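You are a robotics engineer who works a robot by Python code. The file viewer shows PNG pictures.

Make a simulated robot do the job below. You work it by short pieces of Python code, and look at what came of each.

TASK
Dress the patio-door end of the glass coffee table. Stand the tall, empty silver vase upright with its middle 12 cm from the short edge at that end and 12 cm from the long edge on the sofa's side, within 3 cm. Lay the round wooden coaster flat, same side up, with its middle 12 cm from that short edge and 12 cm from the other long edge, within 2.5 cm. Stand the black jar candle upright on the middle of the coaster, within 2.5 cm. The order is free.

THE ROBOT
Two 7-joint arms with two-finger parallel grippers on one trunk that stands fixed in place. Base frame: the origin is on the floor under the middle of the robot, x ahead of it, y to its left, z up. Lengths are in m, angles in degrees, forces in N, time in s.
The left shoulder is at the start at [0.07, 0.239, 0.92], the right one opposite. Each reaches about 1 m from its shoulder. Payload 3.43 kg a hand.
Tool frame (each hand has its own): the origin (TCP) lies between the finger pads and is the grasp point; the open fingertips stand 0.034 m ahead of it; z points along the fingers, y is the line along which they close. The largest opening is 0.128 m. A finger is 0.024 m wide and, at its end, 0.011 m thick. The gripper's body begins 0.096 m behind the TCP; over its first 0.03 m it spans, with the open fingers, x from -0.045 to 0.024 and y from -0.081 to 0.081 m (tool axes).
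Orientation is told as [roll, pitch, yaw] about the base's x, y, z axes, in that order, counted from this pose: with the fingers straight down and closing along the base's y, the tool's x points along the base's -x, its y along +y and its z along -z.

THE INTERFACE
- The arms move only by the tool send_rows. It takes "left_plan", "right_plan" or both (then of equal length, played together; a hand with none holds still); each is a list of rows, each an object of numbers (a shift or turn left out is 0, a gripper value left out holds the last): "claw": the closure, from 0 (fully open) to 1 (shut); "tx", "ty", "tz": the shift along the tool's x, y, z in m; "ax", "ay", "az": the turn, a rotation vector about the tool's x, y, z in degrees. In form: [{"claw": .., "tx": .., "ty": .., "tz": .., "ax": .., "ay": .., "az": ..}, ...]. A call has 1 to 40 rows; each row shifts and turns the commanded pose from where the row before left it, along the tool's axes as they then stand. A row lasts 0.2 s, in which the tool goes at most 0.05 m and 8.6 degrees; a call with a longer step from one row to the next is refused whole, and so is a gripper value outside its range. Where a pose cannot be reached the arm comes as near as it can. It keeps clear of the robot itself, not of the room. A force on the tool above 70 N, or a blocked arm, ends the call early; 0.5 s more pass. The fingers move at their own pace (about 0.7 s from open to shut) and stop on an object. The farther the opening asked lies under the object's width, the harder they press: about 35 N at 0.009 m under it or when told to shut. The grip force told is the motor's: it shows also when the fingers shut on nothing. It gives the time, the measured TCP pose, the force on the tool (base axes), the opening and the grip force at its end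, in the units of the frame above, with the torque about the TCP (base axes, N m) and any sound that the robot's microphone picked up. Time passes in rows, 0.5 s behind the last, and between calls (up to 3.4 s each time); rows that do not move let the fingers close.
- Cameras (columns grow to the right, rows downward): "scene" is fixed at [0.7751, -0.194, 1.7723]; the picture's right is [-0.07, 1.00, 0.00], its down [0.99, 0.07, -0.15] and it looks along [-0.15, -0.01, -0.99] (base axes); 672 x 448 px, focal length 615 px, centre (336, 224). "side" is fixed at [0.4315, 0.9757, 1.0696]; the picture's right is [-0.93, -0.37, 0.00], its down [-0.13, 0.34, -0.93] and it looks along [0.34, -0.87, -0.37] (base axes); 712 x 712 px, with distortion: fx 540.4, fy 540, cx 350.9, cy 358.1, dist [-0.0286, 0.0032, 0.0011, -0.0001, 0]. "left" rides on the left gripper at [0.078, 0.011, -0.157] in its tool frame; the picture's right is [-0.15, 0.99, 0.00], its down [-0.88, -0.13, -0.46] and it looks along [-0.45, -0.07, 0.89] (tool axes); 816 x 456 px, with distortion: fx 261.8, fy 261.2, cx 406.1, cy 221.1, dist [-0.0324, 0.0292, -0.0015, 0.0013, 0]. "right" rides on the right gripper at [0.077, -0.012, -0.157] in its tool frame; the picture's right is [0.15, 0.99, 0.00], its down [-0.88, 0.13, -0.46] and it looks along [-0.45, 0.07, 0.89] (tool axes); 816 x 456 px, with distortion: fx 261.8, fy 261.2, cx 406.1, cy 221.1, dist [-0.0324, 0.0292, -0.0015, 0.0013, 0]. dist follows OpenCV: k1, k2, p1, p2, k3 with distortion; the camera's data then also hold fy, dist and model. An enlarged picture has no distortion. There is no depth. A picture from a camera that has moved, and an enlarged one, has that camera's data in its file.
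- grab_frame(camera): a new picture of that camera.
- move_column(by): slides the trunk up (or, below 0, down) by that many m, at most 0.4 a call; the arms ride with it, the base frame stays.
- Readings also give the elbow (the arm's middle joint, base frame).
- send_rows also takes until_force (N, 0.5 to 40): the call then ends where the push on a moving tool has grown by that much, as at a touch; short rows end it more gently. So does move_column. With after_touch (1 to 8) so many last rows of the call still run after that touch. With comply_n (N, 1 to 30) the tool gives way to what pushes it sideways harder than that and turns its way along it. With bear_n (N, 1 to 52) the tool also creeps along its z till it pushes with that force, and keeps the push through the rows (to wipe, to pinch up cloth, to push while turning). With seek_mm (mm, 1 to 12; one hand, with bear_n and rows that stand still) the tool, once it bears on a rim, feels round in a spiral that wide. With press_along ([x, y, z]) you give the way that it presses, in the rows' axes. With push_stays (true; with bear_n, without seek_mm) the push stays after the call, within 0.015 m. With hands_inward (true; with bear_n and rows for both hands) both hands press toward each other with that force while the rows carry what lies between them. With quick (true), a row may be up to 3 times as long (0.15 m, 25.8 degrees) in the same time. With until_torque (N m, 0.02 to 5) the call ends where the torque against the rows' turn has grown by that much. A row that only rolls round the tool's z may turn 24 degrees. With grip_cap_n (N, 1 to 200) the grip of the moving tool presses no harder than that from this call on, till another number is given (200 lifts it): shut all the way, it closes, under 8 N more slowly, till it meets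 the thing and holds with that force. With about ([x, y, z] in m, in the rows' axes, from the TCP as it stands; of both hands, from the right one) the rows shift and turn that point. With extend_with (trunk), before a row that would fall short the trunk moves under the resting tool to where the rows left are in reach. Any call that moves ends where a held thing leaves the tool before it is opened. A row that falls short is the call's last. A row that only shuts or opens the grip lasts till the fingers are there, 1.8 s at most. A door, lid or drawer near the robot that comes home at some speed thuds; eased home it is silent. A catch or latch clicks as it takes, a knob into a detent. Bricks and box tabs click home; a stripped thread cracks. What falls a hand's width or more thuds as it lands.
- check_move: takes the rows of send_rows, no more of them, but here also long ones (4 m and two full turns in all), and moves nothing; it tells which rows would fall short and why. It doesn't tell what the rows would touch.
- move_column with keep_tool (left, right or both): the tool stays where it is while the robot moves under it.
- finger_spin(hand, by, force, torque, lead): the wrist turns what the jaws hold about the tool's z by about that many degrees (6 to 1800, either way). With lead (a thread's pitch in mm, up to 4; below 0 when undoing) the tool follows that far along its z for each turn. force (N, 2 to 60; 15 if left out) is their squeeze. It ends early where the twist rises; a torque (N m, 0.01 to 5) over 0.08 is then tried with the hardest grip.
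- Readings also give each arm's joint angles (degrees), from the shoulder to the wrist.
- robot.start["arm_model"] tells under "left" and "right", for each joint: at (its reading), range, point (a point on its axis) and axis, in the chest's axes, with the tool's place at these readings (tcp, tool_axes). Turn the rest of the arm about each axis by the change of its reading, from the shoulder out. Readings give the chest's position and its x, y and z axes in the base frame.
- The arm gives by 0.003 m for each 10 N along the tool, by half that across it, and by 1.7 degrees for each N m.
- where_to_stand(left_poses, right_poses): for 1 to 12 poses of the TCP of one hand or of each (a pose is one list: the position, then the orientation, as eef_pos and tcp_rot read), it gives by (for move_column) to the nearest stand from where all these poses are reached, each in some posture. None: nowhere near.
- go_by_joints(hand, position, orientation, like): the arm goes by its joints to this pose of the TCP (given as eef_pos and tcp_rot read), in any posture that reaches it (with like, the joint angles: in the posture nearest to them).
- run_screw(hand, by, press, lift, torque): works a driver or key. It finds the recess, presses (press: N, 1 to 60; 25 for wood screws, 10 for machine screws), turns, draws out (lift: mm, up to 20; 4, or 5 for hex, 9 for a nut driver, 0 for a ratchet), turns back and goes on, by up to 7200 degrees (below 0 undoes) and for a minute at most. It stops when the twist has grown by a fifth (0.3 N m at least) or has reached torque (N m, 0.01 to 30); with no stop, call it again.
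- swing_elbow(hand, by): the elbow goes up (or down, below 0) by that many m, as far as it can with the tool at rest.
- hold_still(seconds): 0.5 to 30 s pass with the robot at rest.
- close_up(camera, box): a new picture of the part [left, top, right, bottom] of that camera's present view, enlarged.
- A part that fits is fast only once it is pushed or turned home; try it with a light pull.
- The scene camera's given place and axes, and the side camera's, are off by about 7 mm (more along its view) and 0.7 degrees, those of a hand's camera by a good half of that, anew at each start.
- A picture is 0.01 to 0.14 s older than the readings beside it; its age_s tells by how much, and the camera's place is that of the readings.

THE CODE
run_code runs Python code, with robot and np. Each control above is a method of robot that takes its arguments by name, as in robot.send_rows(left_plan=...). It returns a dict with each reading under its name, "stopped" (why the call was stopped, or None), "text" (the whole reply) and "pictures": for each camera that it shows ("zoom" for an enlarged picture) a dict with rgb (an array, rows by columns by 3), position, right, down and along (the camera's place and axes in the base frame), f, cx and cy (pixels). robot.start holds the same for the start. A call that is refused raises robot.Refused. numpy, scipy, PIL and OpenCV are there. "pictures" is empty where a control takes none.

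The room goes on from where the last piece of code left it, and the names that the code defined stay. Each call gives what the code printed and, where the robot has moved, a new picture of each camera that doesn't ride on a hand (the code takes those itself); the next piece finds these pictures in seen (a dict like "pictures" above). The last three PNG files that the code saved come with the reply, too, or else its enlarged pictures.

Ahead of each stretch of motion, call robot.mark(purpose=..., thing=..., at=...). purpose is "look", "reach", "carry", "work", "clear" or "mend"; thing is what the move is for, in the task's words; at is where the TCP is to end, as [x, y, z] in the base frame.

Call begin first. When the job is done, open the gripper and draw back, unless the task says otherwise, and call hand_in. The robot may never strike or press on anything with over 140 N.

Request:
begin()

```text
The code runs in /workdir/runs/start0.
time: 0.0
left_eef_pos: [0.7152, 0.1321, 0.8969]
left_tcp_rot: [0.3, -0.3, 0.0]
left_contact_force: [-0.3, 1.2, -0.3]
left_moment: [-0.02, -0.03, 0.01]
left_gripper_width: 0.1281
left_grasp_force: 0.1
left_joint angles: [97.2, 14.8, -68.9, 57.5, 84.0, -113.9, 42.9]
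left_elbow: [0.4866, 0.3215, 0.9836]
right_eef_pos: [0.4293, -0.3584, 0.8788]
right_tcp_rot: [-0.2, -0.1, 0.0]
right_contact_force: [1.1, -0.8, -0.6]
right_moment: [-0.04, -0.01, 0.0]
right_gripper_width: 0.1282
right_grasp_force: 0.1
right_joint angles: [95.6, 63.6, -64.7, 121.2, -69.9, 114.9, -117.3]
right_elbow: [0.2828, -0.609, 0.957]
trunk travel left (down, up): [-0.4, 0.54]
chest position: [-0.0194, 0.0003, 0.923]
chest axes: [[0.9998, 0.0, 0.0213], [0.0, 1.0, 0.0012], [-0.0213, -0.0012, 0.9998]]
at 0 s; pictures: scene, side
```

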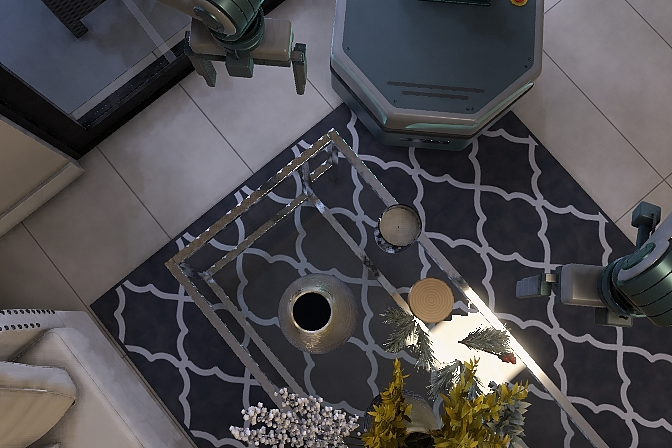

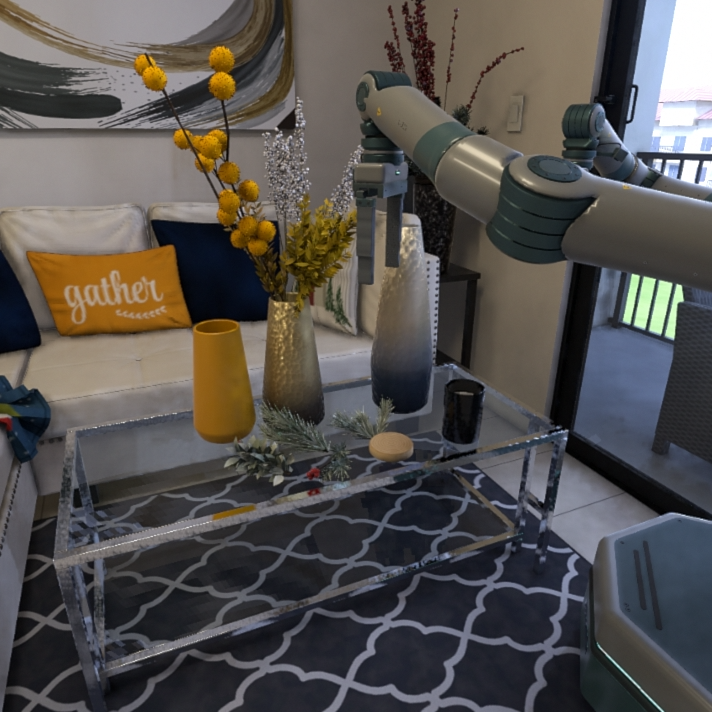

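```python
import numpy as np, cv2
from PIL import Image
print(robot.start.keys())
for k,v in robot.start['pictures'].items():
    print(k,{a:b for a,b in v.items() if a!='rgb'})
print(robot.start['arm_model'])
z1=robot.close_up(camera='scene',box=[150,110,480,400])
print(z1['text'])
z2=robot.close_up(camera='side',box=[320,200,600,480])
print({a:b for a,b in z2['pictures']['zoom'].items() if a!='rgb'}, z2['pictures']['zoom']['rgb'].shape)
```

```text
dict_keys(['stopped', 'text', 'time', 'left_eef_pos', 'left_tcp_rot', 'left_contact_force', 'left_moment', 'left_gripper_width', 'left_grasp_force', 'left_joint angles', 'left_elbow', 'right_eef_pos', 'right_tcp_rot', 'right_contact_force', 'right_moment', 'right_gripper_width', 'right_grasp_force', 'right_joint angles', 'right_elbow', 'trunk travel left (down, up)', 'chest position', 'chest axes', 'pictures', 'arm_model'])
scene {'position': array([ 0.7751, -0.194 ,  1.7723]), 'right': array([-0.0706,  0.9975,  0.    ]), 'down': array([ 0.9857,  0.0697, -0.1533]), 'along': array([-0.1529, -0.0108, -0.9882]), 'f': 615.4, 'cx': 336.0, 'cy': 224.0, 'age_s': 0.028}
right {'position': array([ 0.3518, -0.3696,  1.0353]), 'right': array([-0.1442,  0.9896, -0.0029]), 'down': array([0.8807, 0.1297, 0.4556]), 'along': array([ 0.4512,  0.0632, -0.8902]), 'f': 261.8, 'cx': 406.1, 'cy': 221.1, 'fy': 261.2, 'dist': array([-0.0324,  0.0292, -0.0015,  0.0013,  0.    ]), 'model': 'radial', 'age_s': 0.045}
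left {'position': array([0.6377, 0.143 , 1.0518]), 'right': array([0.1456, 0.9893, 0.0073]), 'down': array([ 0.8791, -0.1328,  0.4577]), 'along': array([ 0.4537, -0.0602, -0.8891]), 'f': 261.8, 'cx': 406.1, 'cy': 221.1, 'fy': 261.2, 'dist': array([-0.0324,  0.0292, -0.0015,  0.0013,  0.    ]), 'model': 'radial', 'age_s': 0.03}
side {'position': array([0.4315, 0.9757, 1.0696]), 'right': array([-0.9306, -0.366 ,  0.    ]), 'down': array([-0.1347,  0.3425, -0.9298]), 'along': array([ 0.3403, -0.8653, -0.368 ]), 'f': 540.4, 'cx': 350.9, 'cy': 358.1, 'fy': 540.0, 'dist': array([-0.0286,  0.0032,  0.0011, -0.0001,  0.    ]), 'model': 'radial', 'age_s': 0.035}
{'left': {'at': [97.21, 14.83, -68.95, 57.54, 84.0, -113.94, 42.93], 'range': [[-66.0, 170.0], [-23.0, 147.0], [-147.0, 147.0], [2.0, 144.0], [-164.0, 164.0], [-115.0, 115.0], [-172.0, 172.0]], 'point': [[0.0895, 0.1644, -0.0056], [0.0895, 0.2405, -0.0057], [0.2131, 0.2735, 0.0073], [0.5079, 0.3209, 0.05], [0.6047, 0.2766, 0.0867], [0.7614, 0.1339, 0.173], [0.7593, 0.1341, 0.1181]], 'axis': [[0.0, -1.0, 0.0012], [-0.1044, 0.0012, 0.9945], [-0.9614, -0.2561, -0.1006], [0.1889, -0.3484, -0.9181], [-0.6849, 0.6233, -0.3774], [-0.6801, -0.7327, 0.0242], [0.039, -0.0032, 0.9992]], 'slides': [False, False, False, False, False, False, False], 'tcp': [0.7522, 0.1347, -0.0628], 'tool_axes': [[-0.9992, -0.0007, 0.039], [-0.0006, 1.0, 0.0032], [-0.039, 0.0032, -0.9992]]}, 'right': {'at': [95.64, 63.64, -64.72, 121.2, -69.87, 114.89, -117.27], 'range': [[-66.0, 170.0], [-23.0, 147.0], [-147.0, 147.0], [2.0, 144.0], [-164.0, 164.0], [-115.0, 115.0], [-172.0, 172.0]], 'point': [[0.0895, -0.1622, -0.0052], [0.0895, -0.2383, -0.0051], [0.1464, -0.3535, -0.0005], [0.3045, -0.609, 0.026], [0.3767, -0.5402, 0.0782], [0.4759, -0.3552, 0.1695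], [0.4736, -0.3555, 0.1145]], 'axis': [[0.0, -1.0, 0.0012], [0.0771, -0.0012, -0.997], [0.4428, -0.8959, 0.0353], [-0.4512, -0.1886, 0.8723], [0.4334, 0.8081, 0.3989], [-0.8877, 0.459, 0.0347], [-0.0417, -0.0052, -0.9991]], 'slides': [False, False, False, False, False, False, False], 'tcp': [0.466, -0.3565, -0.0663], 'tool_axes': [[-0.9991, 0.001, 0.0417], [0.0008, 1.0, -0.0053], [-0.0417, -0.0052, -0.9991]]}}
1.54 times; it has an f, cx and cy of its own
{'position': array([0.4315, 0.9757, 1.0696]), 'right': array([-0.9306, -0.366 ,  0.    ]), 'down': array([-0.1347,  0.3425, -0.9298]), 'along': array([ 0.3403, -0.8653, -0.368 ]), 'f': 1361.8, 'cx': 78.2, 'cy': 402.7, 'age_s': 0.035} (712, 712, 3)
at 0 s; pictures: 002_zoom.png, 003_zoom.png
```

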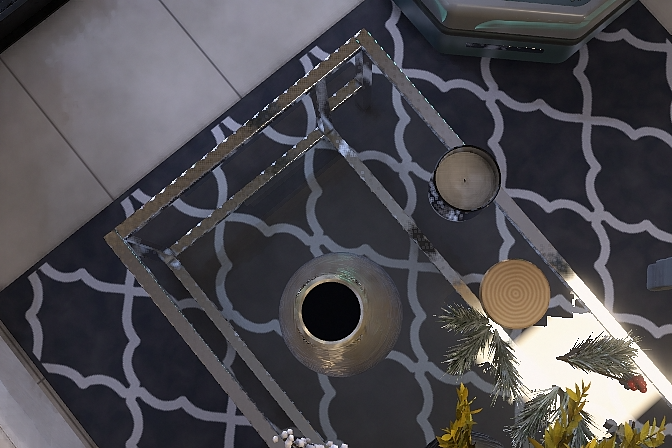

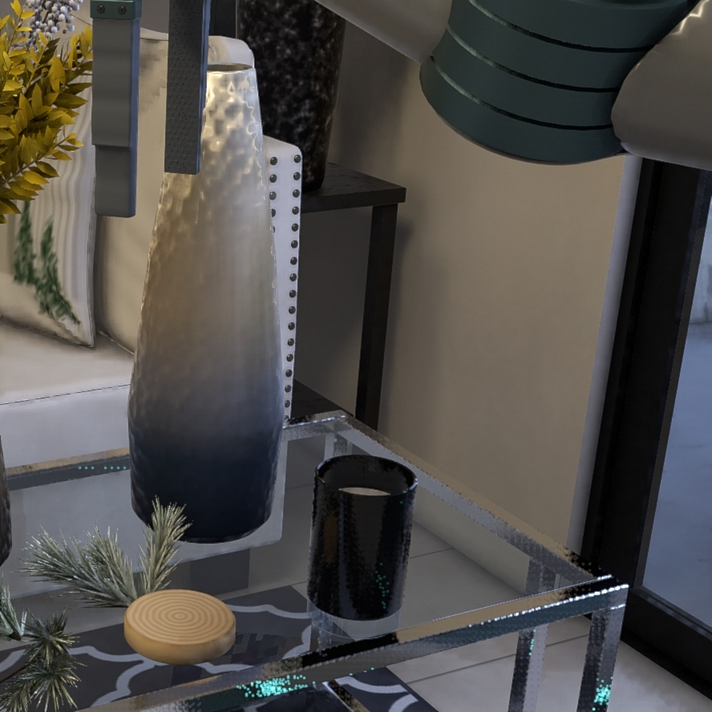

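```python
import os
P0=robot.start['pictures']
L0=robot.grab_frame(camera='left')['pictures']['left']; R0=robot.grab_frame(camera='right')['pictures']['right']
Image.fromarray(L0['rgb']).resize((1632,912),Image.LANCZOS).save('L0.png'); Image.fromarray(R0['rgb']).resize((1632,912),Image.LANCZOS).save('R0.png')
Image.fromarray(P0['scene']['rgb']).resize((1344,896),Image.LANCZOS).save('S0.png')
```

```text
at 0 s; pictures: L0.png, R0.png, S0.png
```

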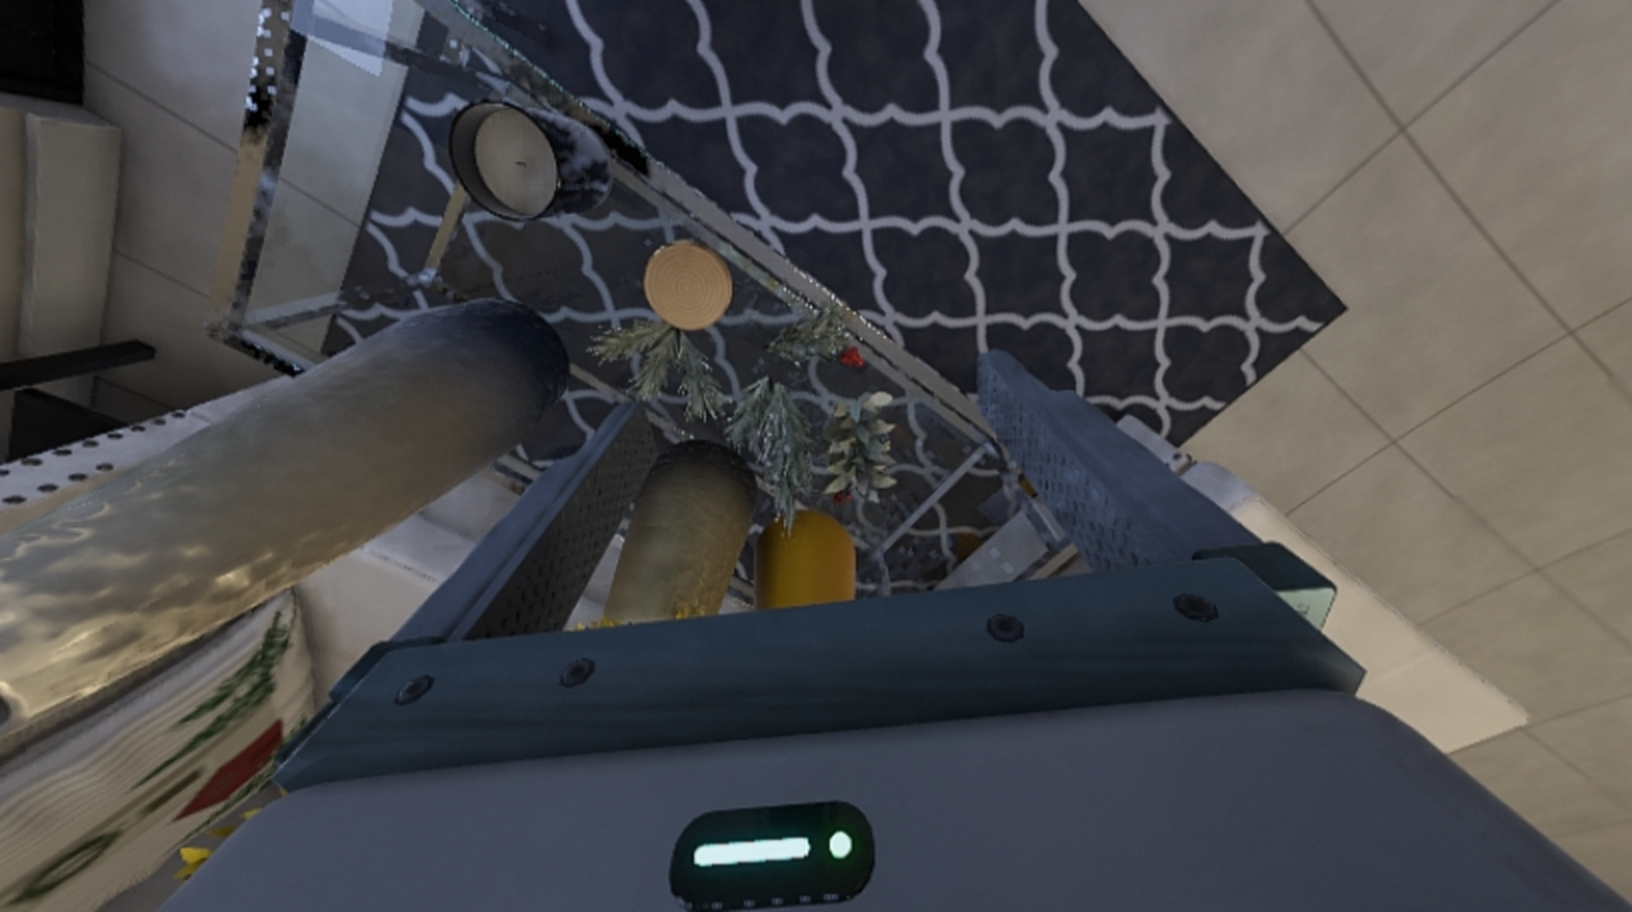

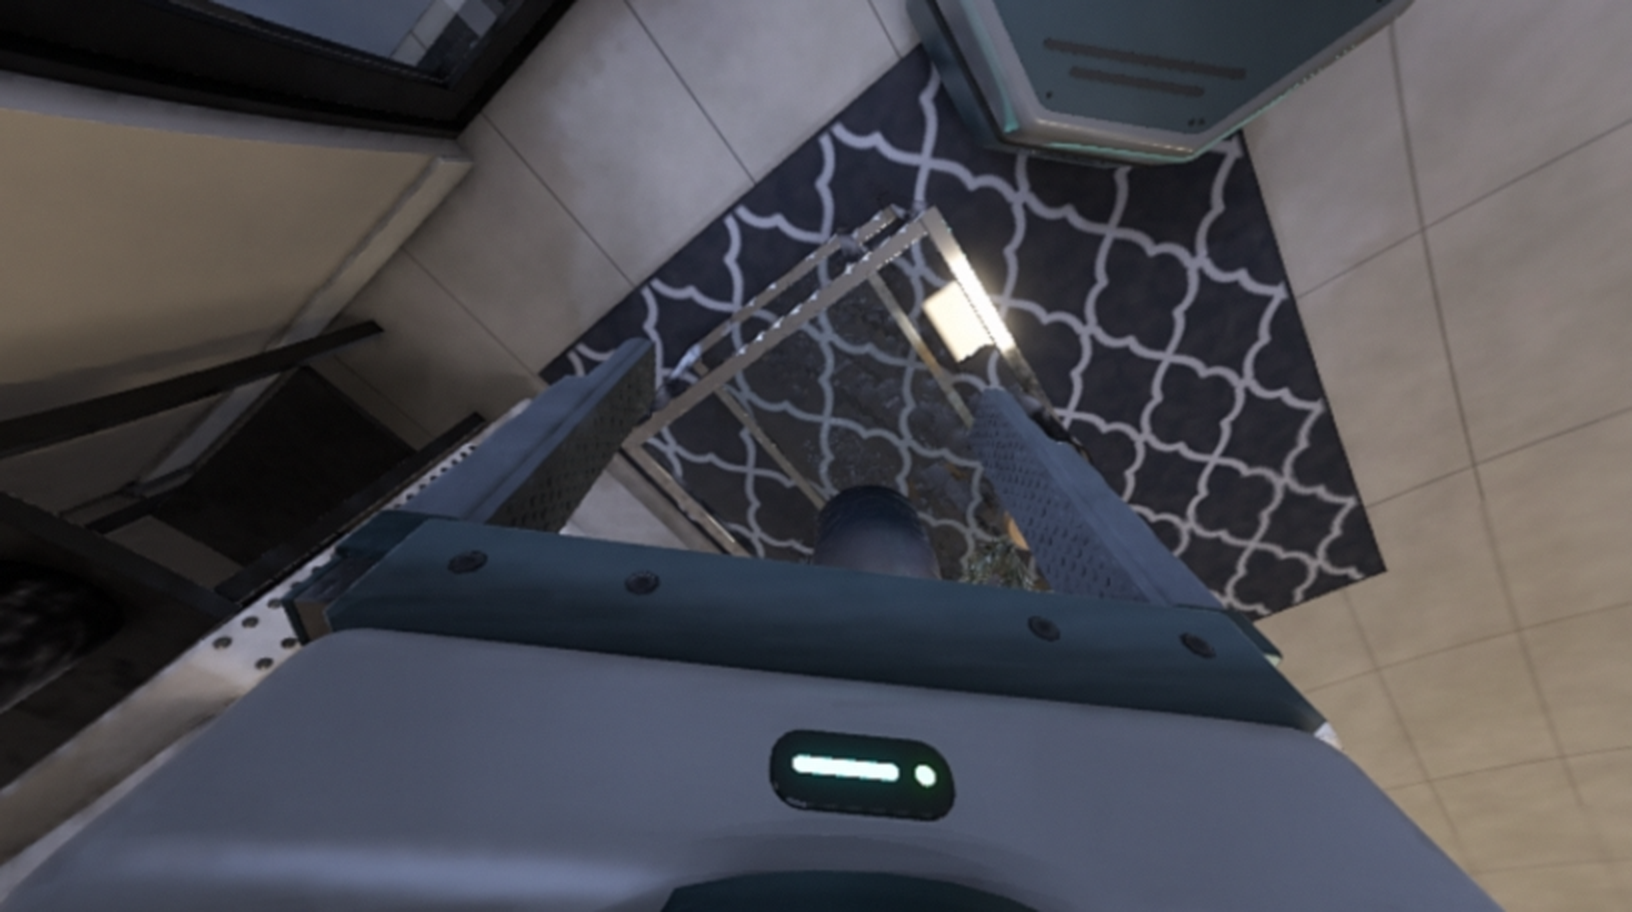

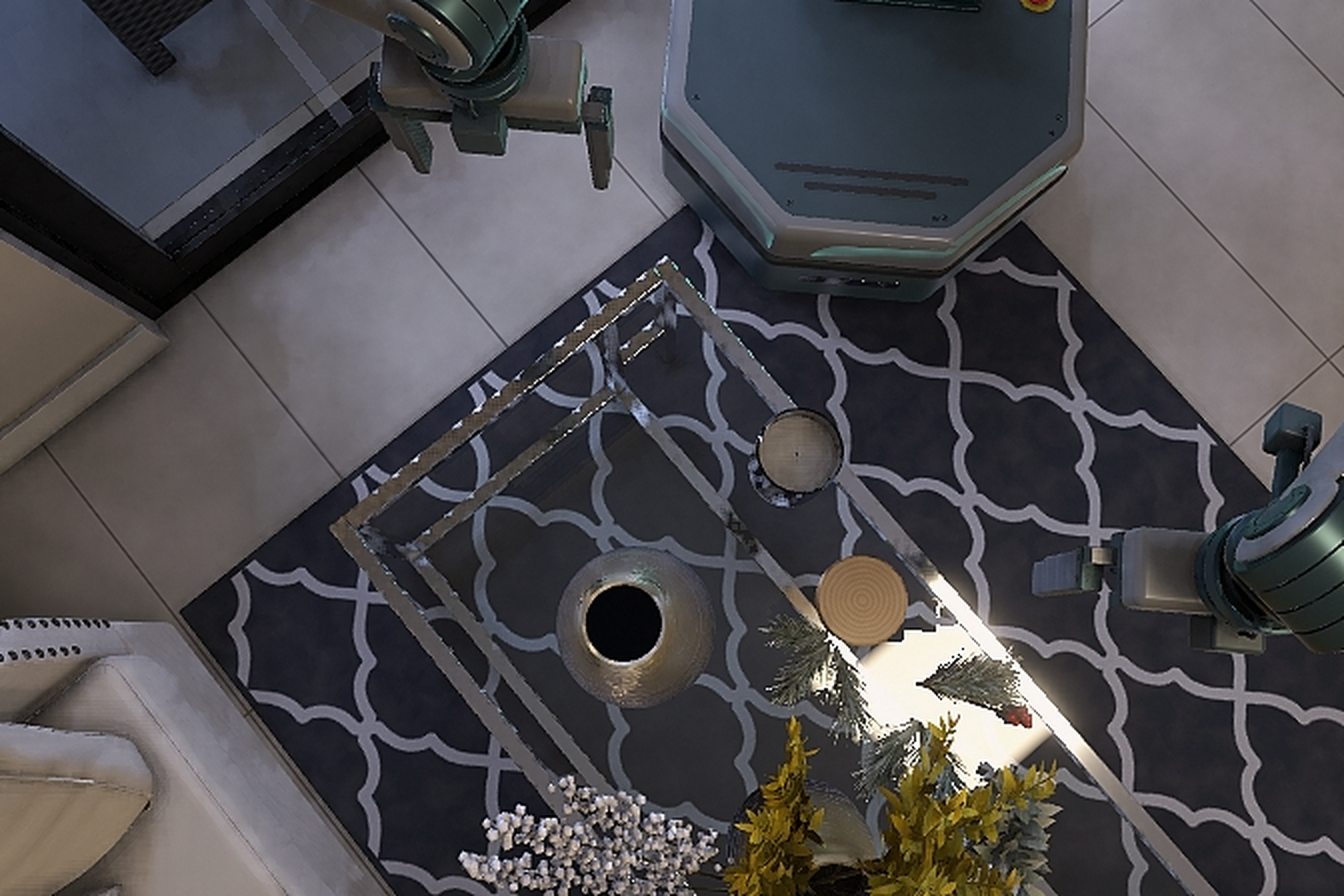

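```python
Z={}
def zoom(name,cam,box,save=True):
    r=robot.close_up(camera=cam,box=box); p=r['pictures']['zoom']; Z[name]=p
    if save: Image.fromarray(p['rgb']).save(name+'.png')
    print(name,p['rgb'].shape,p['f'],p['cx'],p['cy']); return p
zoom('sA','scene',[280,110,400,190]);zoom('sB','scene',[140,225,260,305]);zoom('sC','scene',[350,190,530,340])
```

```text
sA (448, 672, 3) 3446.4 313.6 638.4
sB (448, 672, 3) 3446.4 1097.6 -5.6
sC (448, 672, 3) 1838.1 25.4 101.5
at 0 s; pictures: sA.png, sB.png, sC.png
```

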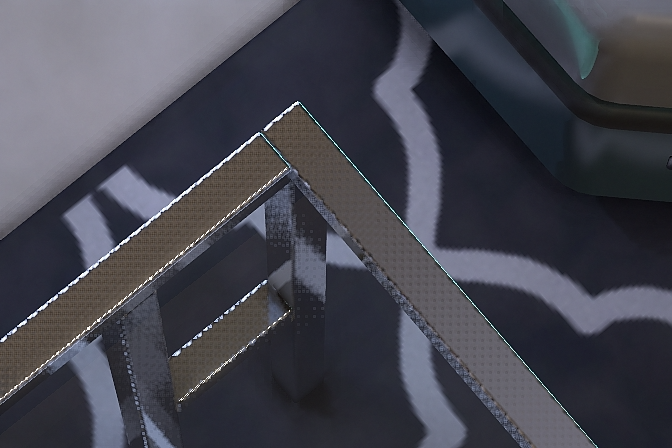

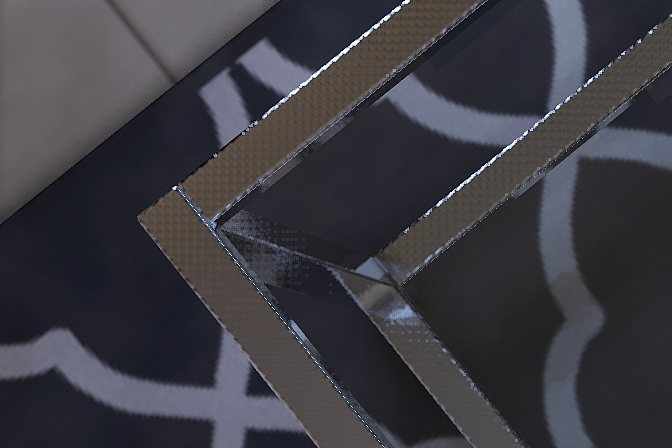

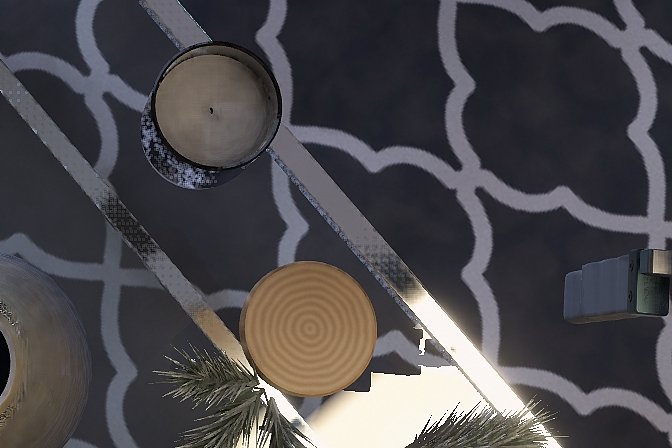

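```python
zoom('dA','side',[425,350,585,510]);zoom('dB','side',[30,400,230,600]);zoom('dC','side',[350,350,470,470])
```

```text
dA (712, 712, 3) 2382.0 -327.1 37.1
dB (712, 712, 3) 1882.4 1133.5 -144.2
dC (712, 712, 3) 3197.2 5.7 48.3
at 0 s; pictures: dA.png, dB.png, dC.png
```

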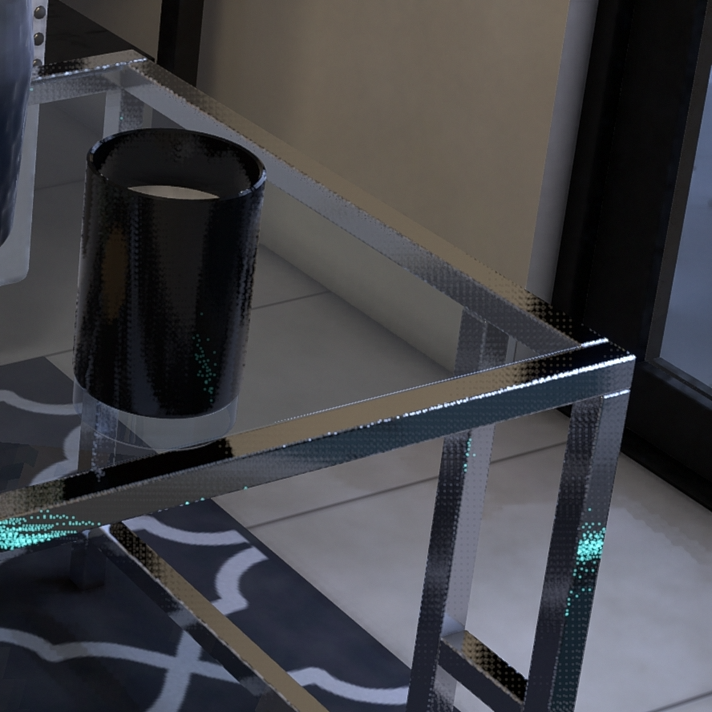

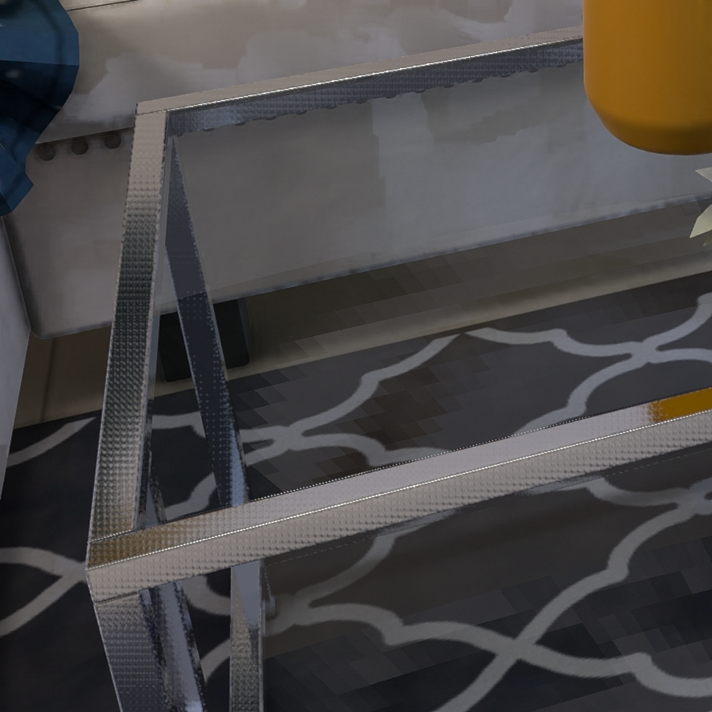

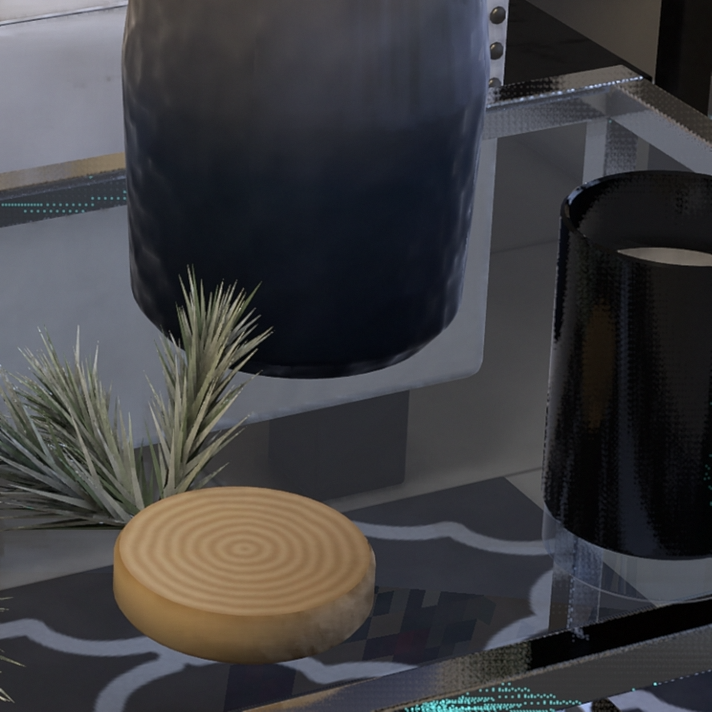

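```python
zoom('lA','left',[80,0,400,200]);zoom('rA','right',[290,80,540,250]);zoom('dD','side',[355,210,475,330])
```

```text
lA (453, 816, 3) 585.4 774.5 497.7
rA (453, 816, 3) 690.3 384.9 375.5
dD (712, 712, 3) 3183.8 -23.4 877.5
at 0 s; pictures: lA.png, rA.png, dD.png
```

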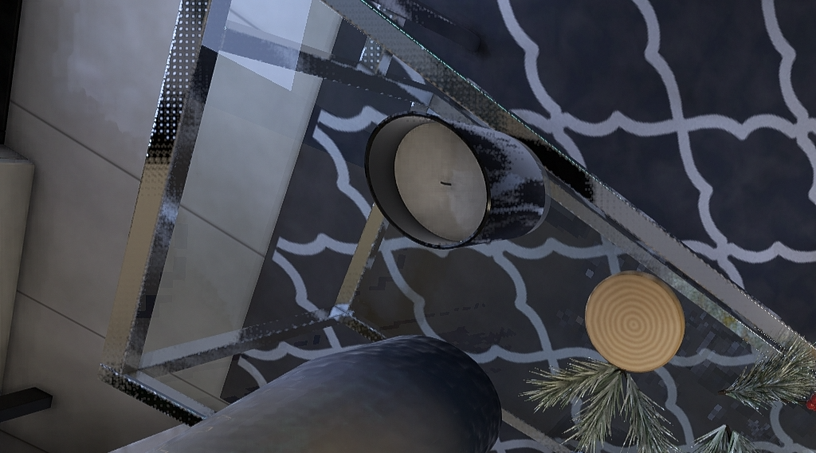

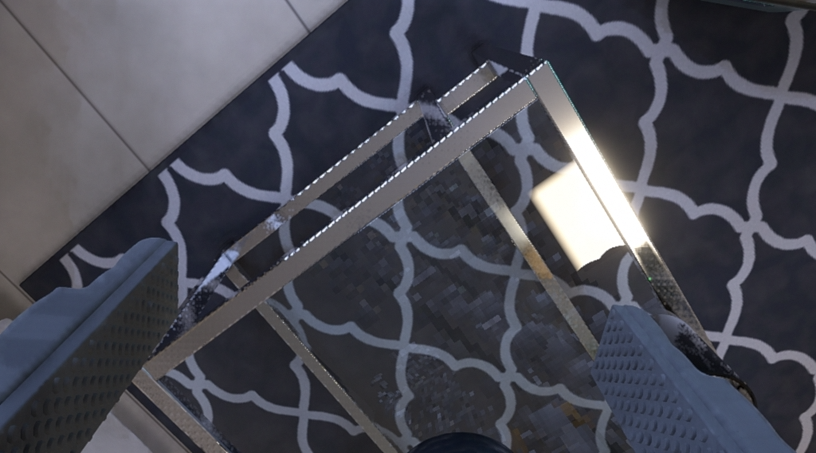

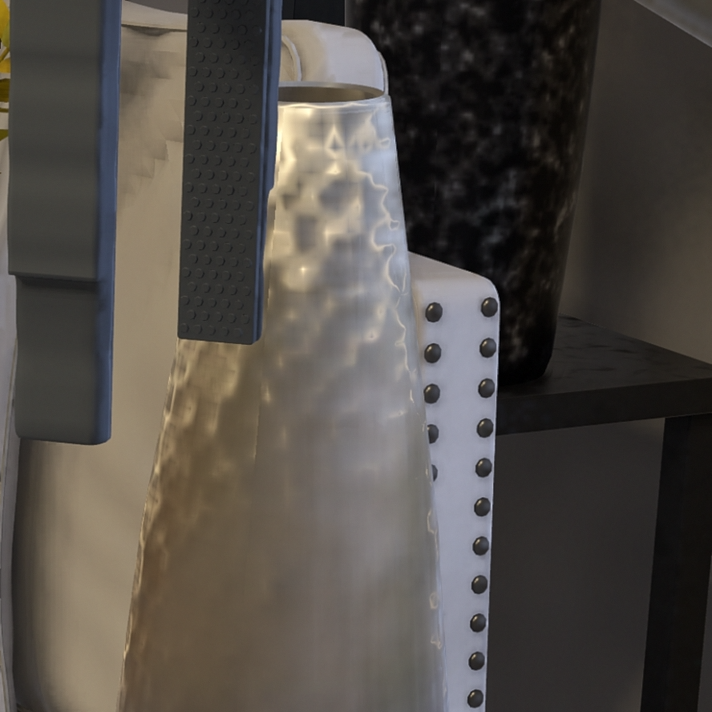

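```python
zoom('sD','scene',[255,265,390,365]);zoom('lB','left',[210,40,390,180]);zoom('rB','right',[420,0,720,170])
```

```text
sD (448, 672, 3) 2757.1 396.5 -183.7
lB (453, 816, 3) 837.7 751.0 584.2
rB (453, 816, 3) 685.9 -14.0 583.2
at 0 s; pictures: sD.png, lB.png, rB.png
```

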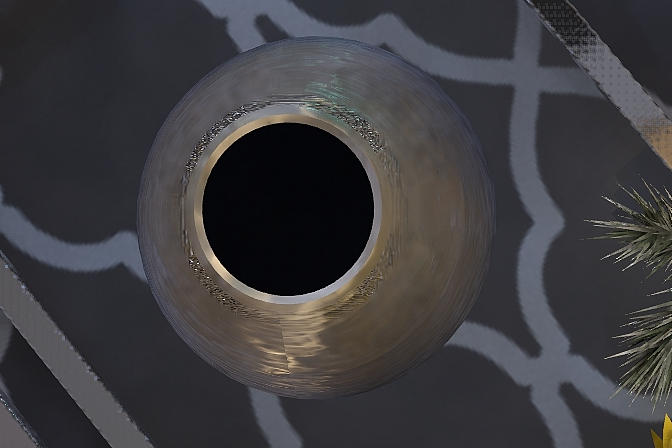

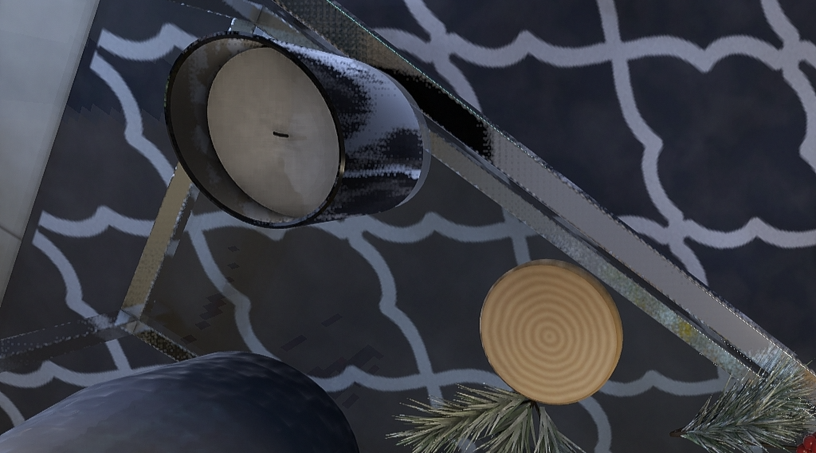

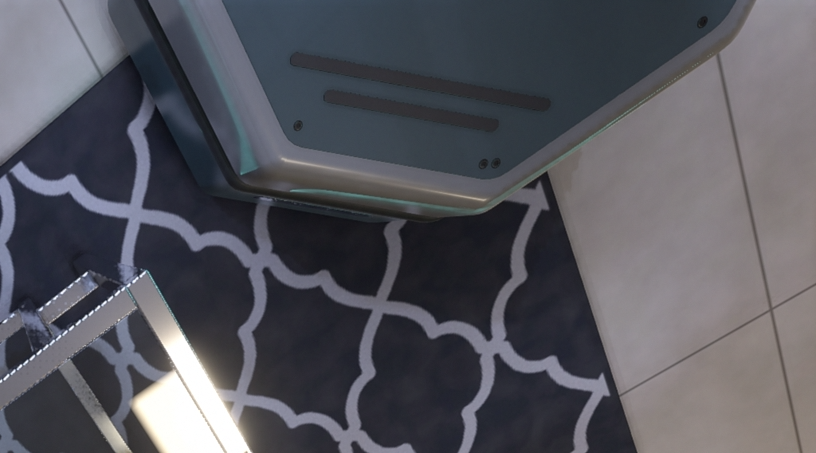

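```python
from scipy.spatial.transform import Rotation as Rot
from scipy.optimize import least_squares
def camR(p): return np.array([p['right'],p['down'],p['along']]).T
def norm_xy(p,uv):
    if 'dist' in p and p.get('dist') is not None:
        K=np.array([[p['f'],0,p['cx']],[0,p.get('fy',p['f']),p['cy']],[0,0,1]])
        return cv2.undistortPoints(np.array([[uv]],float),K,np.array(p['dist'],float))[0,0]
    return np.array([(uv[0]-p['cx'])/p['f'],(uv[1]-p['cy'])/p['f']])
def ray(p,uv,corr=None):
    R=camR(p); o=np.array(p['position'],float)
    if corr is not None: R=R@Rot.from_rotvec(corr[3:]).as_matrix(); o=o+camR(p)@corr[:3]
    n=norm_xy(p,uv); d=R@np.array([n[0],n[1],1]); return o,d/np.linalg.norm(d)
def onz(p,uv,z,corr=None):
    o,d=ray(p,uv,corr); return o+d*(z-o[2])/d[2]
def tri(rs):
    A=np.zeros((3,3));b=np.zeros(3)
    for o,d in rs:
        M=np.eye(3)-np.outer(d,d);A+=M;b+=M@o
    x=np.linalg.solve(A,b);return x,[round(float(np.linalg.norm(np.cross(x-o,d))),4) for o,d in rs]
def proj(p,X,corr=None,dist=True):
    R=camR(p); o=np.array(p['position'],float)
    if corr is not None: R=R@Rot.from_rotvec(corr[3:]).as_matrix(); o=o+camR(p)@corr[:3]
    q=(np.atleast_2d(X)-o)@R
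    if p.get('dist') is not None:
        K=np.array([[p['f'],0,p['cx']],[0,p.get('fy',p['f']),p['cy']],[0,0,1]])
        return cv2.projectPoints(q,np.zeros(3),np.zeros(3),K,np.array(p['dist'],float))[0][:,0]
    return q[:,:2]/q[:,2:]*p['f']+[p['cx'],p['cy']]
Z['S0']=P0['scene'];Z['D0']=P0['side'];Z['L0']=L0;Z['R0']=R0
obs={'A':[('sA',(299,102)),('dA',(636,357)),('rA',(547,61))],
'B':[('sB',(137,217)),('dA',(133,50)),('lA',(100,372))],
'co':[('sC',(310,328)),('dC',(244,549)),('lB',(550,336))],
'wick':[('sC',(212,112)),('lB',(288,135))],
'rug1':[('S0',(90,305.5)),('rA',(22,288))],
'rug2':[('L0',(673.5,155)),('R0',(693,285.5))],
}
for k,v in obs.items():
    print(k,tri([ray(Z[n],uv) for n,uv in v]))
for z in (0.44,0.45,0.46):
    print(z,onz(Z['dB'],(86,569),z),onz(Z['dB'],(137,102),z))
```

```text
A (array([ 0.3601026 , -0.23668374,  0.45119969]), [0.0083, 0.0037, 0.007])
B (array([ 0.69166766, -0.56693864,  0.45268521]), [0.0089, 0.0039, 0.0058])
co (array([7.22956990e-01, 3.74848560e-04, 4.74367771e-01]), [0.003, 0.002, 0.0045])
wick (array([ 0.59209832, -0.083318  ,  0.57258725]), [0.0043, 0.0043])
rug1 (array([ 0.78659855, -0.87303784,  0.04370448]), [0.0068, 0.0068])
rug2 (array([ 1.03643382,  1.18226569, -0.00240288]), [0.0058, 0.0058])
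0.44 [1.13700344 0.51079396 0.44      ] [1.47994108 0.16974432 0.44      ]
0.45 [1.12579786 0.51817811 0.45      ] [1.46328859 0.1825454  0.45      ]
0.46 [1.11459228 0.52556226 0.46      ] [1.44663609 0.19534647 0.46      ]
at 0 s; pictures: none, as the robot has not moved
```

```python
def tool_R(rpy):
    return Rot.from_euler('xyz',rpy,degrees=True).as_matrix()@np.diag([-1,1,-1.])
st=robot.start
RL=tool_R(st['left_tcp_rot']);pL=np.array(st['left_eef_pos']);RR=tool_R(st['right_tcp_rot']);pR=np.array(st['right_eef_pos'])
for t in [(-.012,-.064,.034),(.012,-.064,.034),(-.012,.075,.034),(.012,.075,.034)]:
    print('dD',t,proj(Z['dD'],pL+RL@t))
for t in [(-.012,-.075,.034),(.012,-.075,.034)]:
    print('sC',t,proj(Z['sC'],pL+RL@t))
for t in [(-.012,-.064,.034),(.012,-.064,.034),(-.012,.064,.034),(.012,.064,.034)]:
    print('rA',t,proj(Z['rA'],pR+RR@t),'L0x2',2*proj(Z['L0'],pL+RL@t))
# orthophotos of floor
def ortho(p,z,x0,x1,y0,y1,res=0.002,corr=None):
    xs=np.arange(x0,x1,res);ys=np.arange(y0,y1,res)
    X,Y=np.meshgrid(xs,ys,indexing='ij')
    pts=np.stack([X.ravel(),Y.ravel(),np.full(X.size,z)],1)
    uv=proj(p,pts,corr).reshape(X.shape+(2,)).astype(np.float32)
    dep=((pts-p['position'])@p['along']).reshape(X.shape)
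    q=(pts-p['position'])@camR(p); bad=(np.hypot(q[:,0],q[:,1])>2.0*q[:,2]).reshape(X.shape)
    im=cv2.remap(p['rgb'],uv[...,0]-0.0,uv[...,1]-0.0,cv2.INTER_LINEAR); im[(dep<0)|bad]=0
    return im
ims=[ortho(Z[n],0.005,0.0,1.2,-1.0,0.8,0.0025) for n in ('S0','D0','L0','R0')]
Image.fromarray(np.vstack([np.hstack(ims[:2]),np.hstack(ims[2:])])).save('o.png')
zoom('sE','scene',[170,0,320,100])
```

```text
dD (-0.012, -0.064, 0.034) [[164.47701706 353.93566073]]
dD (0.012, -0.064, 0.034) [[240.61831798 360.6580663 ]]
dD (-0.012, 0.075, 0.034) [[ -1.07444282 456.49674475]]
dD (0.012, 0.075, 0.034) [[ 84.46710182 465.19091579]]
sC (-0.012, -0.075, 0.034) [[542.13970225 325.14106742]]
sC (0.012, -0.075, 0.034) [[543.41157863 276.32308722]]
rA (-0.012, -0.064, 0.034) [[168.44138072 326.44594564]] L0x2 [[660.02679713 447.44425428]]
rA (0.012, -0.064, 0.034) [[168.71309814 249.09277685]] L0x2 [[643.03773731 393.36362831]]
rA (-0.012, 0.064, 0.034) [[583.84244636 381.05443268]] L0x2 [[976.33515068 405.21097364]]
rA (0.012, 0.064, 0.034) [[606.06379759 309.80461765]] L0x2 [[975.99086455 346.41317583]]
sE (448, 672, 3) 2757.1 743.7 1003.5
at 0 s; pictures: o.png, sE.png
```

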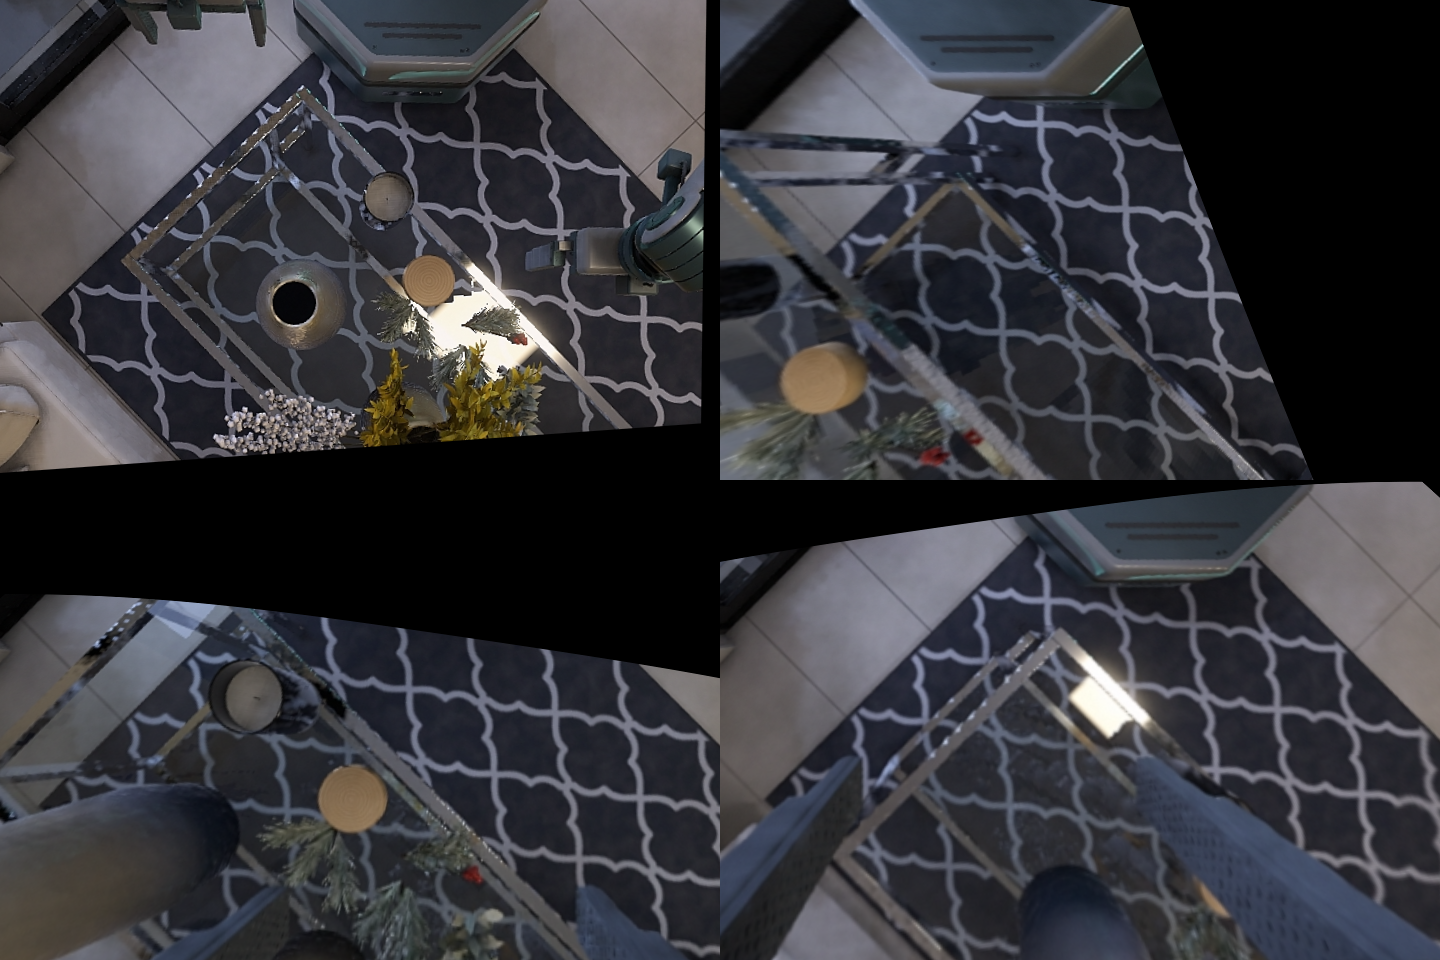

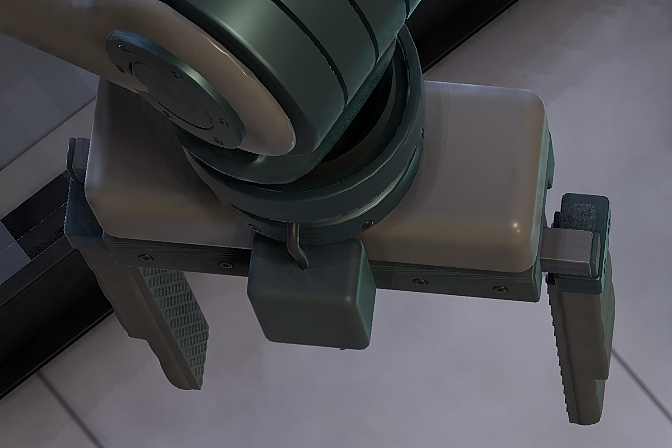

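```python
res=0.0025;x0,y0=0.0,-1.0
g={n:cv2.GaussianBlur(cv2.cvtColor(ortho(Z[n],0.005,0.0,1.3,-1.0,0.9,res),cv2.COLOR_RGB2GRAY).astype(np.float32),(0,0),1.0) for n in ('S0','D0','L0','R0')}
cands=[(403,133),(472,150),(540,167),(478,215),(545,232),(612,252),(618,315),(685,335),(552,297),(622,378),(692,398),(408,197),(330,115),(345,243),(270,225),(338,180),(143,352),(135,292),(200,205),(70,290),(470,85),(606,188),(560,360),(690,270),(45,313)]
floor=[]
for (u,v) in cands:
    got={}
    for ref in ('S0','R0'):
        T=g[ref][v-22:v+23,u-22:u+23]
        tmp={ref:(u,v)}
        for n in g:
            if n==ref: continue
            W=g[n][v-34:v+35,u-34:u+35]
            if W.shape!=(69,69) or (W<1).any() or (T<1).any(): continue
            c=cv2.matchTemplate(W,T,cv2.TM_CCOEFF_NORMED);_,m,_,(a,b)=cv2.minMaxLoc(c)
            if m>0.85 and 0<a<24 and 0<b<24:
                da=(c[b,a-1]-c[b,a+1])/(2*(c[b,a-1]-2*c[b,a]+c[b,a+1]));db=(c[b-1,a]-c[b+1,a])/(2*(c[b-1,a]-2*c[b,a]+c[b+1,a]))
                tmp[n]=(u+a+da-12,v+b+db-12)
        if len(tmp)>len(got): got=tmp
    if len(got)>1:
        floor.append([(n,proj(Z[n],np.array([x0+q[1]*res,y0+q[0]*res,0.005]))[0]+0.0) for n,q in got.items()])
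        print((u,v),{n:(round(q[0]-u,1),round(q[1]-v,1)) for n,q in got.items()})
camof=lambda n:{'s':'S','S':'S','d':'D','D':'D','l':'L','L':'L','r':'R','R':'R'}[n[0]]
cams=['S','D','L','R']
def resid(n,uv,X,C):
    p=Z[n];c=C[camof(n)]
    o,d=ray(p,uv,c);e=(X-o)/np.linalg.norm(X-o)
    return np.cross(d,e)
known=[('dD',(178,341),pL+RL@(-.012,-.064,.034)),('dD',(254,345),pL+RL@(.012,-.064,.034)),('dD',(15,440),pL+RL@(-.012,.075,.034)),('dD',(99,445),pL+RL@(.012,.075,.034)),
('sC',(563,322),pL+RL@(-.012,-.075,.034)),('sC',(565,274),pL+RL@(.012,-.075,.034)),
('sE',(570,422),pR+RR@(-.012,.064,.034)),('sE',(201,390),pR+RR@(-.012,-.064,.034))]
for n,uv,X in known: print(n,uv,proj(Z[n],X))
def unpack(x):
    C={c:x[6*i:6*i+6] for i,c in enumerate(cams)}
    ax,ay,th,W,Ln,H,zf=x[24:31]
    u=np.array([np.cos(th),np.sin(th),0]);v=np.array([np.sin(th),-np.cos(th),0]);A=np.array([ax,ay,H])
    pts={'A':A,'B':A+W*v,'C':A+Ln*u,'D':A+Ln*u+W*v,'co':x[31:34],'wick':x[34:37]}
    return C,pts,zf,x[37:].reshape(-1,2),u,v
obs2={k:obs[k] for k in('A','B','co','wick')};obs2['C']=[('dB',(86,569))];obs2['D']=[('dB',(137,102))]
edges=[('sA',(597,447),'AC'),('sC',(289,127),'AC'),('lB',(700,287),'AC'),('S0',(610,443),'AC'),('sB',(318,447),'BD'),('sD',(150,447),'BDi'),('sA',(0,340),'AB'),('lA',(180,0),'AB')]
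edges=[e for e in edges if e[2]!='BDi']
def F(x):
    C,pts,zf,fl,u,v=unpack(x);r=[]
    for c in cams:
        s=(0.005,0.007) if c in'SD' else (0.003,0.0045)
        r+=list(C[c][:3]/np.array([s[0],s[0],s[0]*1.6]))+list(C[c][3:]/s[1])
    for k,vv in obs2.items():
        for n,uv in vv: r+=list(resid(n,uv,pts[k],C)/(0.001 if camof(n) in 'SD' else 0.002))
    for n,uv,X in known: r+=list(resid(n,uv,X,C)/0.002)
    for n,uv,e in edges:
        q=onz(Z[n],uv,pts['A'][2],C[camof(n)]); a,b=pts[e[0]],pts[e[1]]
        r.append(np.cross((b-a)/np.linalg.norm(b-a),q-a)[2]/0.002)
    for vv,xy in zip(floor,fl):
        for n,uv in vv: r+=list(resid(n,np.array(uv)+0.5,np.array([*xy,zf]),C)/(0.0015 if camof(n) in 'SD' else 0.0025))
    r.append((zf-0.006)/0.004)
    return np.array(r)
xi=np.r_[np.zeros(24),0.36,-0.237,np.pi/4,0.47,1.07,0.45,0.005,0.723,0,0.474,0.592,-0.083,0.57,np.concatenate([onz(Z[f[0][0]],f[0][1],0.005)[:2] for f in floor])]
sol=least_squares(F,xi,loss='soft_l1');C,pts,zf,fl,tu,tv=unpack(sol.x)
np.set_printoptions(precision=4,suppress=True)
print(sol.cost,len(sol.fun),np.abs(sol.fun).max());print(C);print(pts,zf,np.degrees(sol.x[26]),sol.x[27:30])
```

```text
(403, 133) {'S0': (0, 0), 'D0': (np.float32(-10.5), np.float32(4.5)), 'R0': (np.float32(-4.1), np.float32(1.1))}
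(472, 150) {'S0': (0, 0), 'R0': (np.float32(-4.0), np.float32(-0.4))}
(540, 167) {'S0': (0, 0), 'R0': (np.float32(-3.9), np.float32(-1.8))}
(478, 215) {'S0': (0, 0), 'L0': (np.float32(-5.1), np.float32(2.9)), 'R0': (np.float32(-3.0), np.float32(-0.9))}
(545, 232) {'S0': (0, 0), 'L0': (np.float32(-5.8), np.float32(1.1)), 'R0': (np.float32(-3.7), np.float32(-2.6))}
(612, 252) {'R0': (0, 0), 'L0': (np.float32(-1.8), np.float32(3.6))}
(618, 315) {'S0': (0, 0), 'L0': (np.float32(-4.0), np.float32(-0.6)), 'R0': (np.float32(-2.3), np.float32(-4.4))}
(685, 335) {'R0': (0, 0), 'L0': (np.float32(-1.2), np.float32(3.9))}
(552, 297) {'S0': (0, 0), 'L0': (np.float32(-3.9), np.float32(0.7)), 'R0': (np.float32(-2.1), np.float32(-3.1))}
(622, 378) {'S0': (0, 0), 'L0': (np.float32(-2.7), np.float32(-0.9)), 'R0': (np.float32(-1.0), np.float32(-5.2))}
(692, 398) {'R0': (0, 0), 'L0': (np.float32(-1.3), np.float32(4.2))}
(330, 115) {'R0': (0, 0), 'D0': (np.float32(-6.8), np.float32(3.5))}
(338, 180) {'S0': (0, 0), 'D0': (np.float32(-9.7), np.float32(5.7)), 'L0': (np.float32(-6.1), np.float32(5.4))}
(200, 205) {'R0': (0, 0), 'L0': (np.float32(-3.8), np.float32(3.5))}
(70, 290) {'S0': (0, 0), 'L0': (np.float32(-2.7), np.float32(10.4)), 'R0': (np.float32(2.0), np.float32(4.9))}
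(606, 188) {'S0': (0, 0), 'R0': (np.float32(-3.6), np.float32(-3.2))}
(690, 270) {'R0': (0, 0), 'L0': (np.float32(-2.2), np.float32(3.4))}
dD (178, 341) [[164.47701706 353.93566073]]
dD (254, 345) [[240.61831798 360.6580663 ]]
dD (15, 440) [[ -1.07444282 456.49674475]]
dD (99, 445) [[ 84.46710182 465.19091579]]
sC (563, 322) [[542.13970225 325.14106742]]
sC (565, 274) [[543.41157863 276.32308722]]
sE (570, 422) [[525.41957533 452.12760251]]
sE (201, 390) [[162.64898339 427.10238148]]
13.488085914615574 221 2.713531883505954
{'S': array([-0.0083,  0.0051,  0.0054, -0.0026, -0.0026, -0.0182]), 'D': array([-0.0045,  0.0026, -0.0019, -0.0028,  0.0013, -0.0038]), 'L': array([ 0.0005, -0.0017, -0.0011,  0.0014, -0.0005, -0.0009]), 'R': array([-0.0016,  0.0011, -0.0033, -0.0048, -0.005 , -0.0023])}
{'A': array([ 0.3635, -0.2455,  0.4422]), 'B': array([ 0.6982, -0.5794,  0.4422]), 'C': array([1.1287, 0.5216, 0.4422]), 'D': array([1.4635, 0.1877, 0.4422]), 'co': array([ 0.7255, -0.0051,  0.4619]), 'wick': array([ 0.5915, -0.0932,  0.5494])} 0.007216585900782037 45.07072164827681 [0.4728 1.0836 0.4422]
at 0 s; pictures: none, as the robot has not moved
```

```python
def cc(n): return C[camof(n)]
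def circ_fit(obsl,x0):
    def f(x):
        r=[]
        for n,uvs in obsl:
            for uv in uvs:
                o,d=ray(Z[n],uv,cc(n))
                th=np.linspace(0,2*np.pi,1441);P=np.stack([x[0]+x[3]*np.cos(th),x[1]+x[3]*np.sin(th),np.full_like(th,x[2])],1)
                r.append(np.linalg.norm(np.cross(P-o,d),axis=1).min())
        return np.array(r)*1000
    s=least_squares(f,x0,diff_step=None,x_scale=0.01);return s.x,s.fun
print('candle rim',circ_fit([('sC',[(283,105),(216,41),(149,105),(216,170)]),('dA',[(86,160),(267,172),(176,128),(180,200)]),('lB',[(165,100),(345,165),(235,32),(285,227)])],[0.59,-0.09,0.58,0.042]))
print('coaster top',circ_fit([('sC',[(377,328),(310,262),(244,328),(310,395)]),('dC',[(119,545),(371,553),(243,487),(246,616)]),('lB',[(480,325),(620,340),(545,264),(558,404)])],[0.725,-0.005,0.462,0.048]))
print('vase top',circ_fit([('sD',[(194,209),(382,209),(288,114),(288,304)]),('dD',[(390,95),(320,82),(320,107)])],[0.77,-0.23,0.88,0.03]))
```

```text
candle rim (array([ 0.5917, -0.0937,  0.5812,  0.043 ]), array([0.5774, 0.1242, 0.8656, 0.7601, 0.2589, 0.6005, 0.0166, 0.3669,
       0.4252, 0.2367, 0.8441, 0.2884]))
coaster top (array([ 0.7255, -0.0048,  0.4622,  0.0467]), array([0.0903, 0.3588, 0.2829, 0.8082, 0.7964, 0.3277, 0.5351, 0.2844,
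       0.6004, 1.1036, 0.7611, 0.8911]))
vase top (array([ 0.7739, -0.2366,  0.8935,  0.0297]), array([0.3225, 0.1919, 0.6566, 0.1705, 0.8398, 0.6019, 0.7106]))
at 0 s; pictures: none, as the robot has not moved
```

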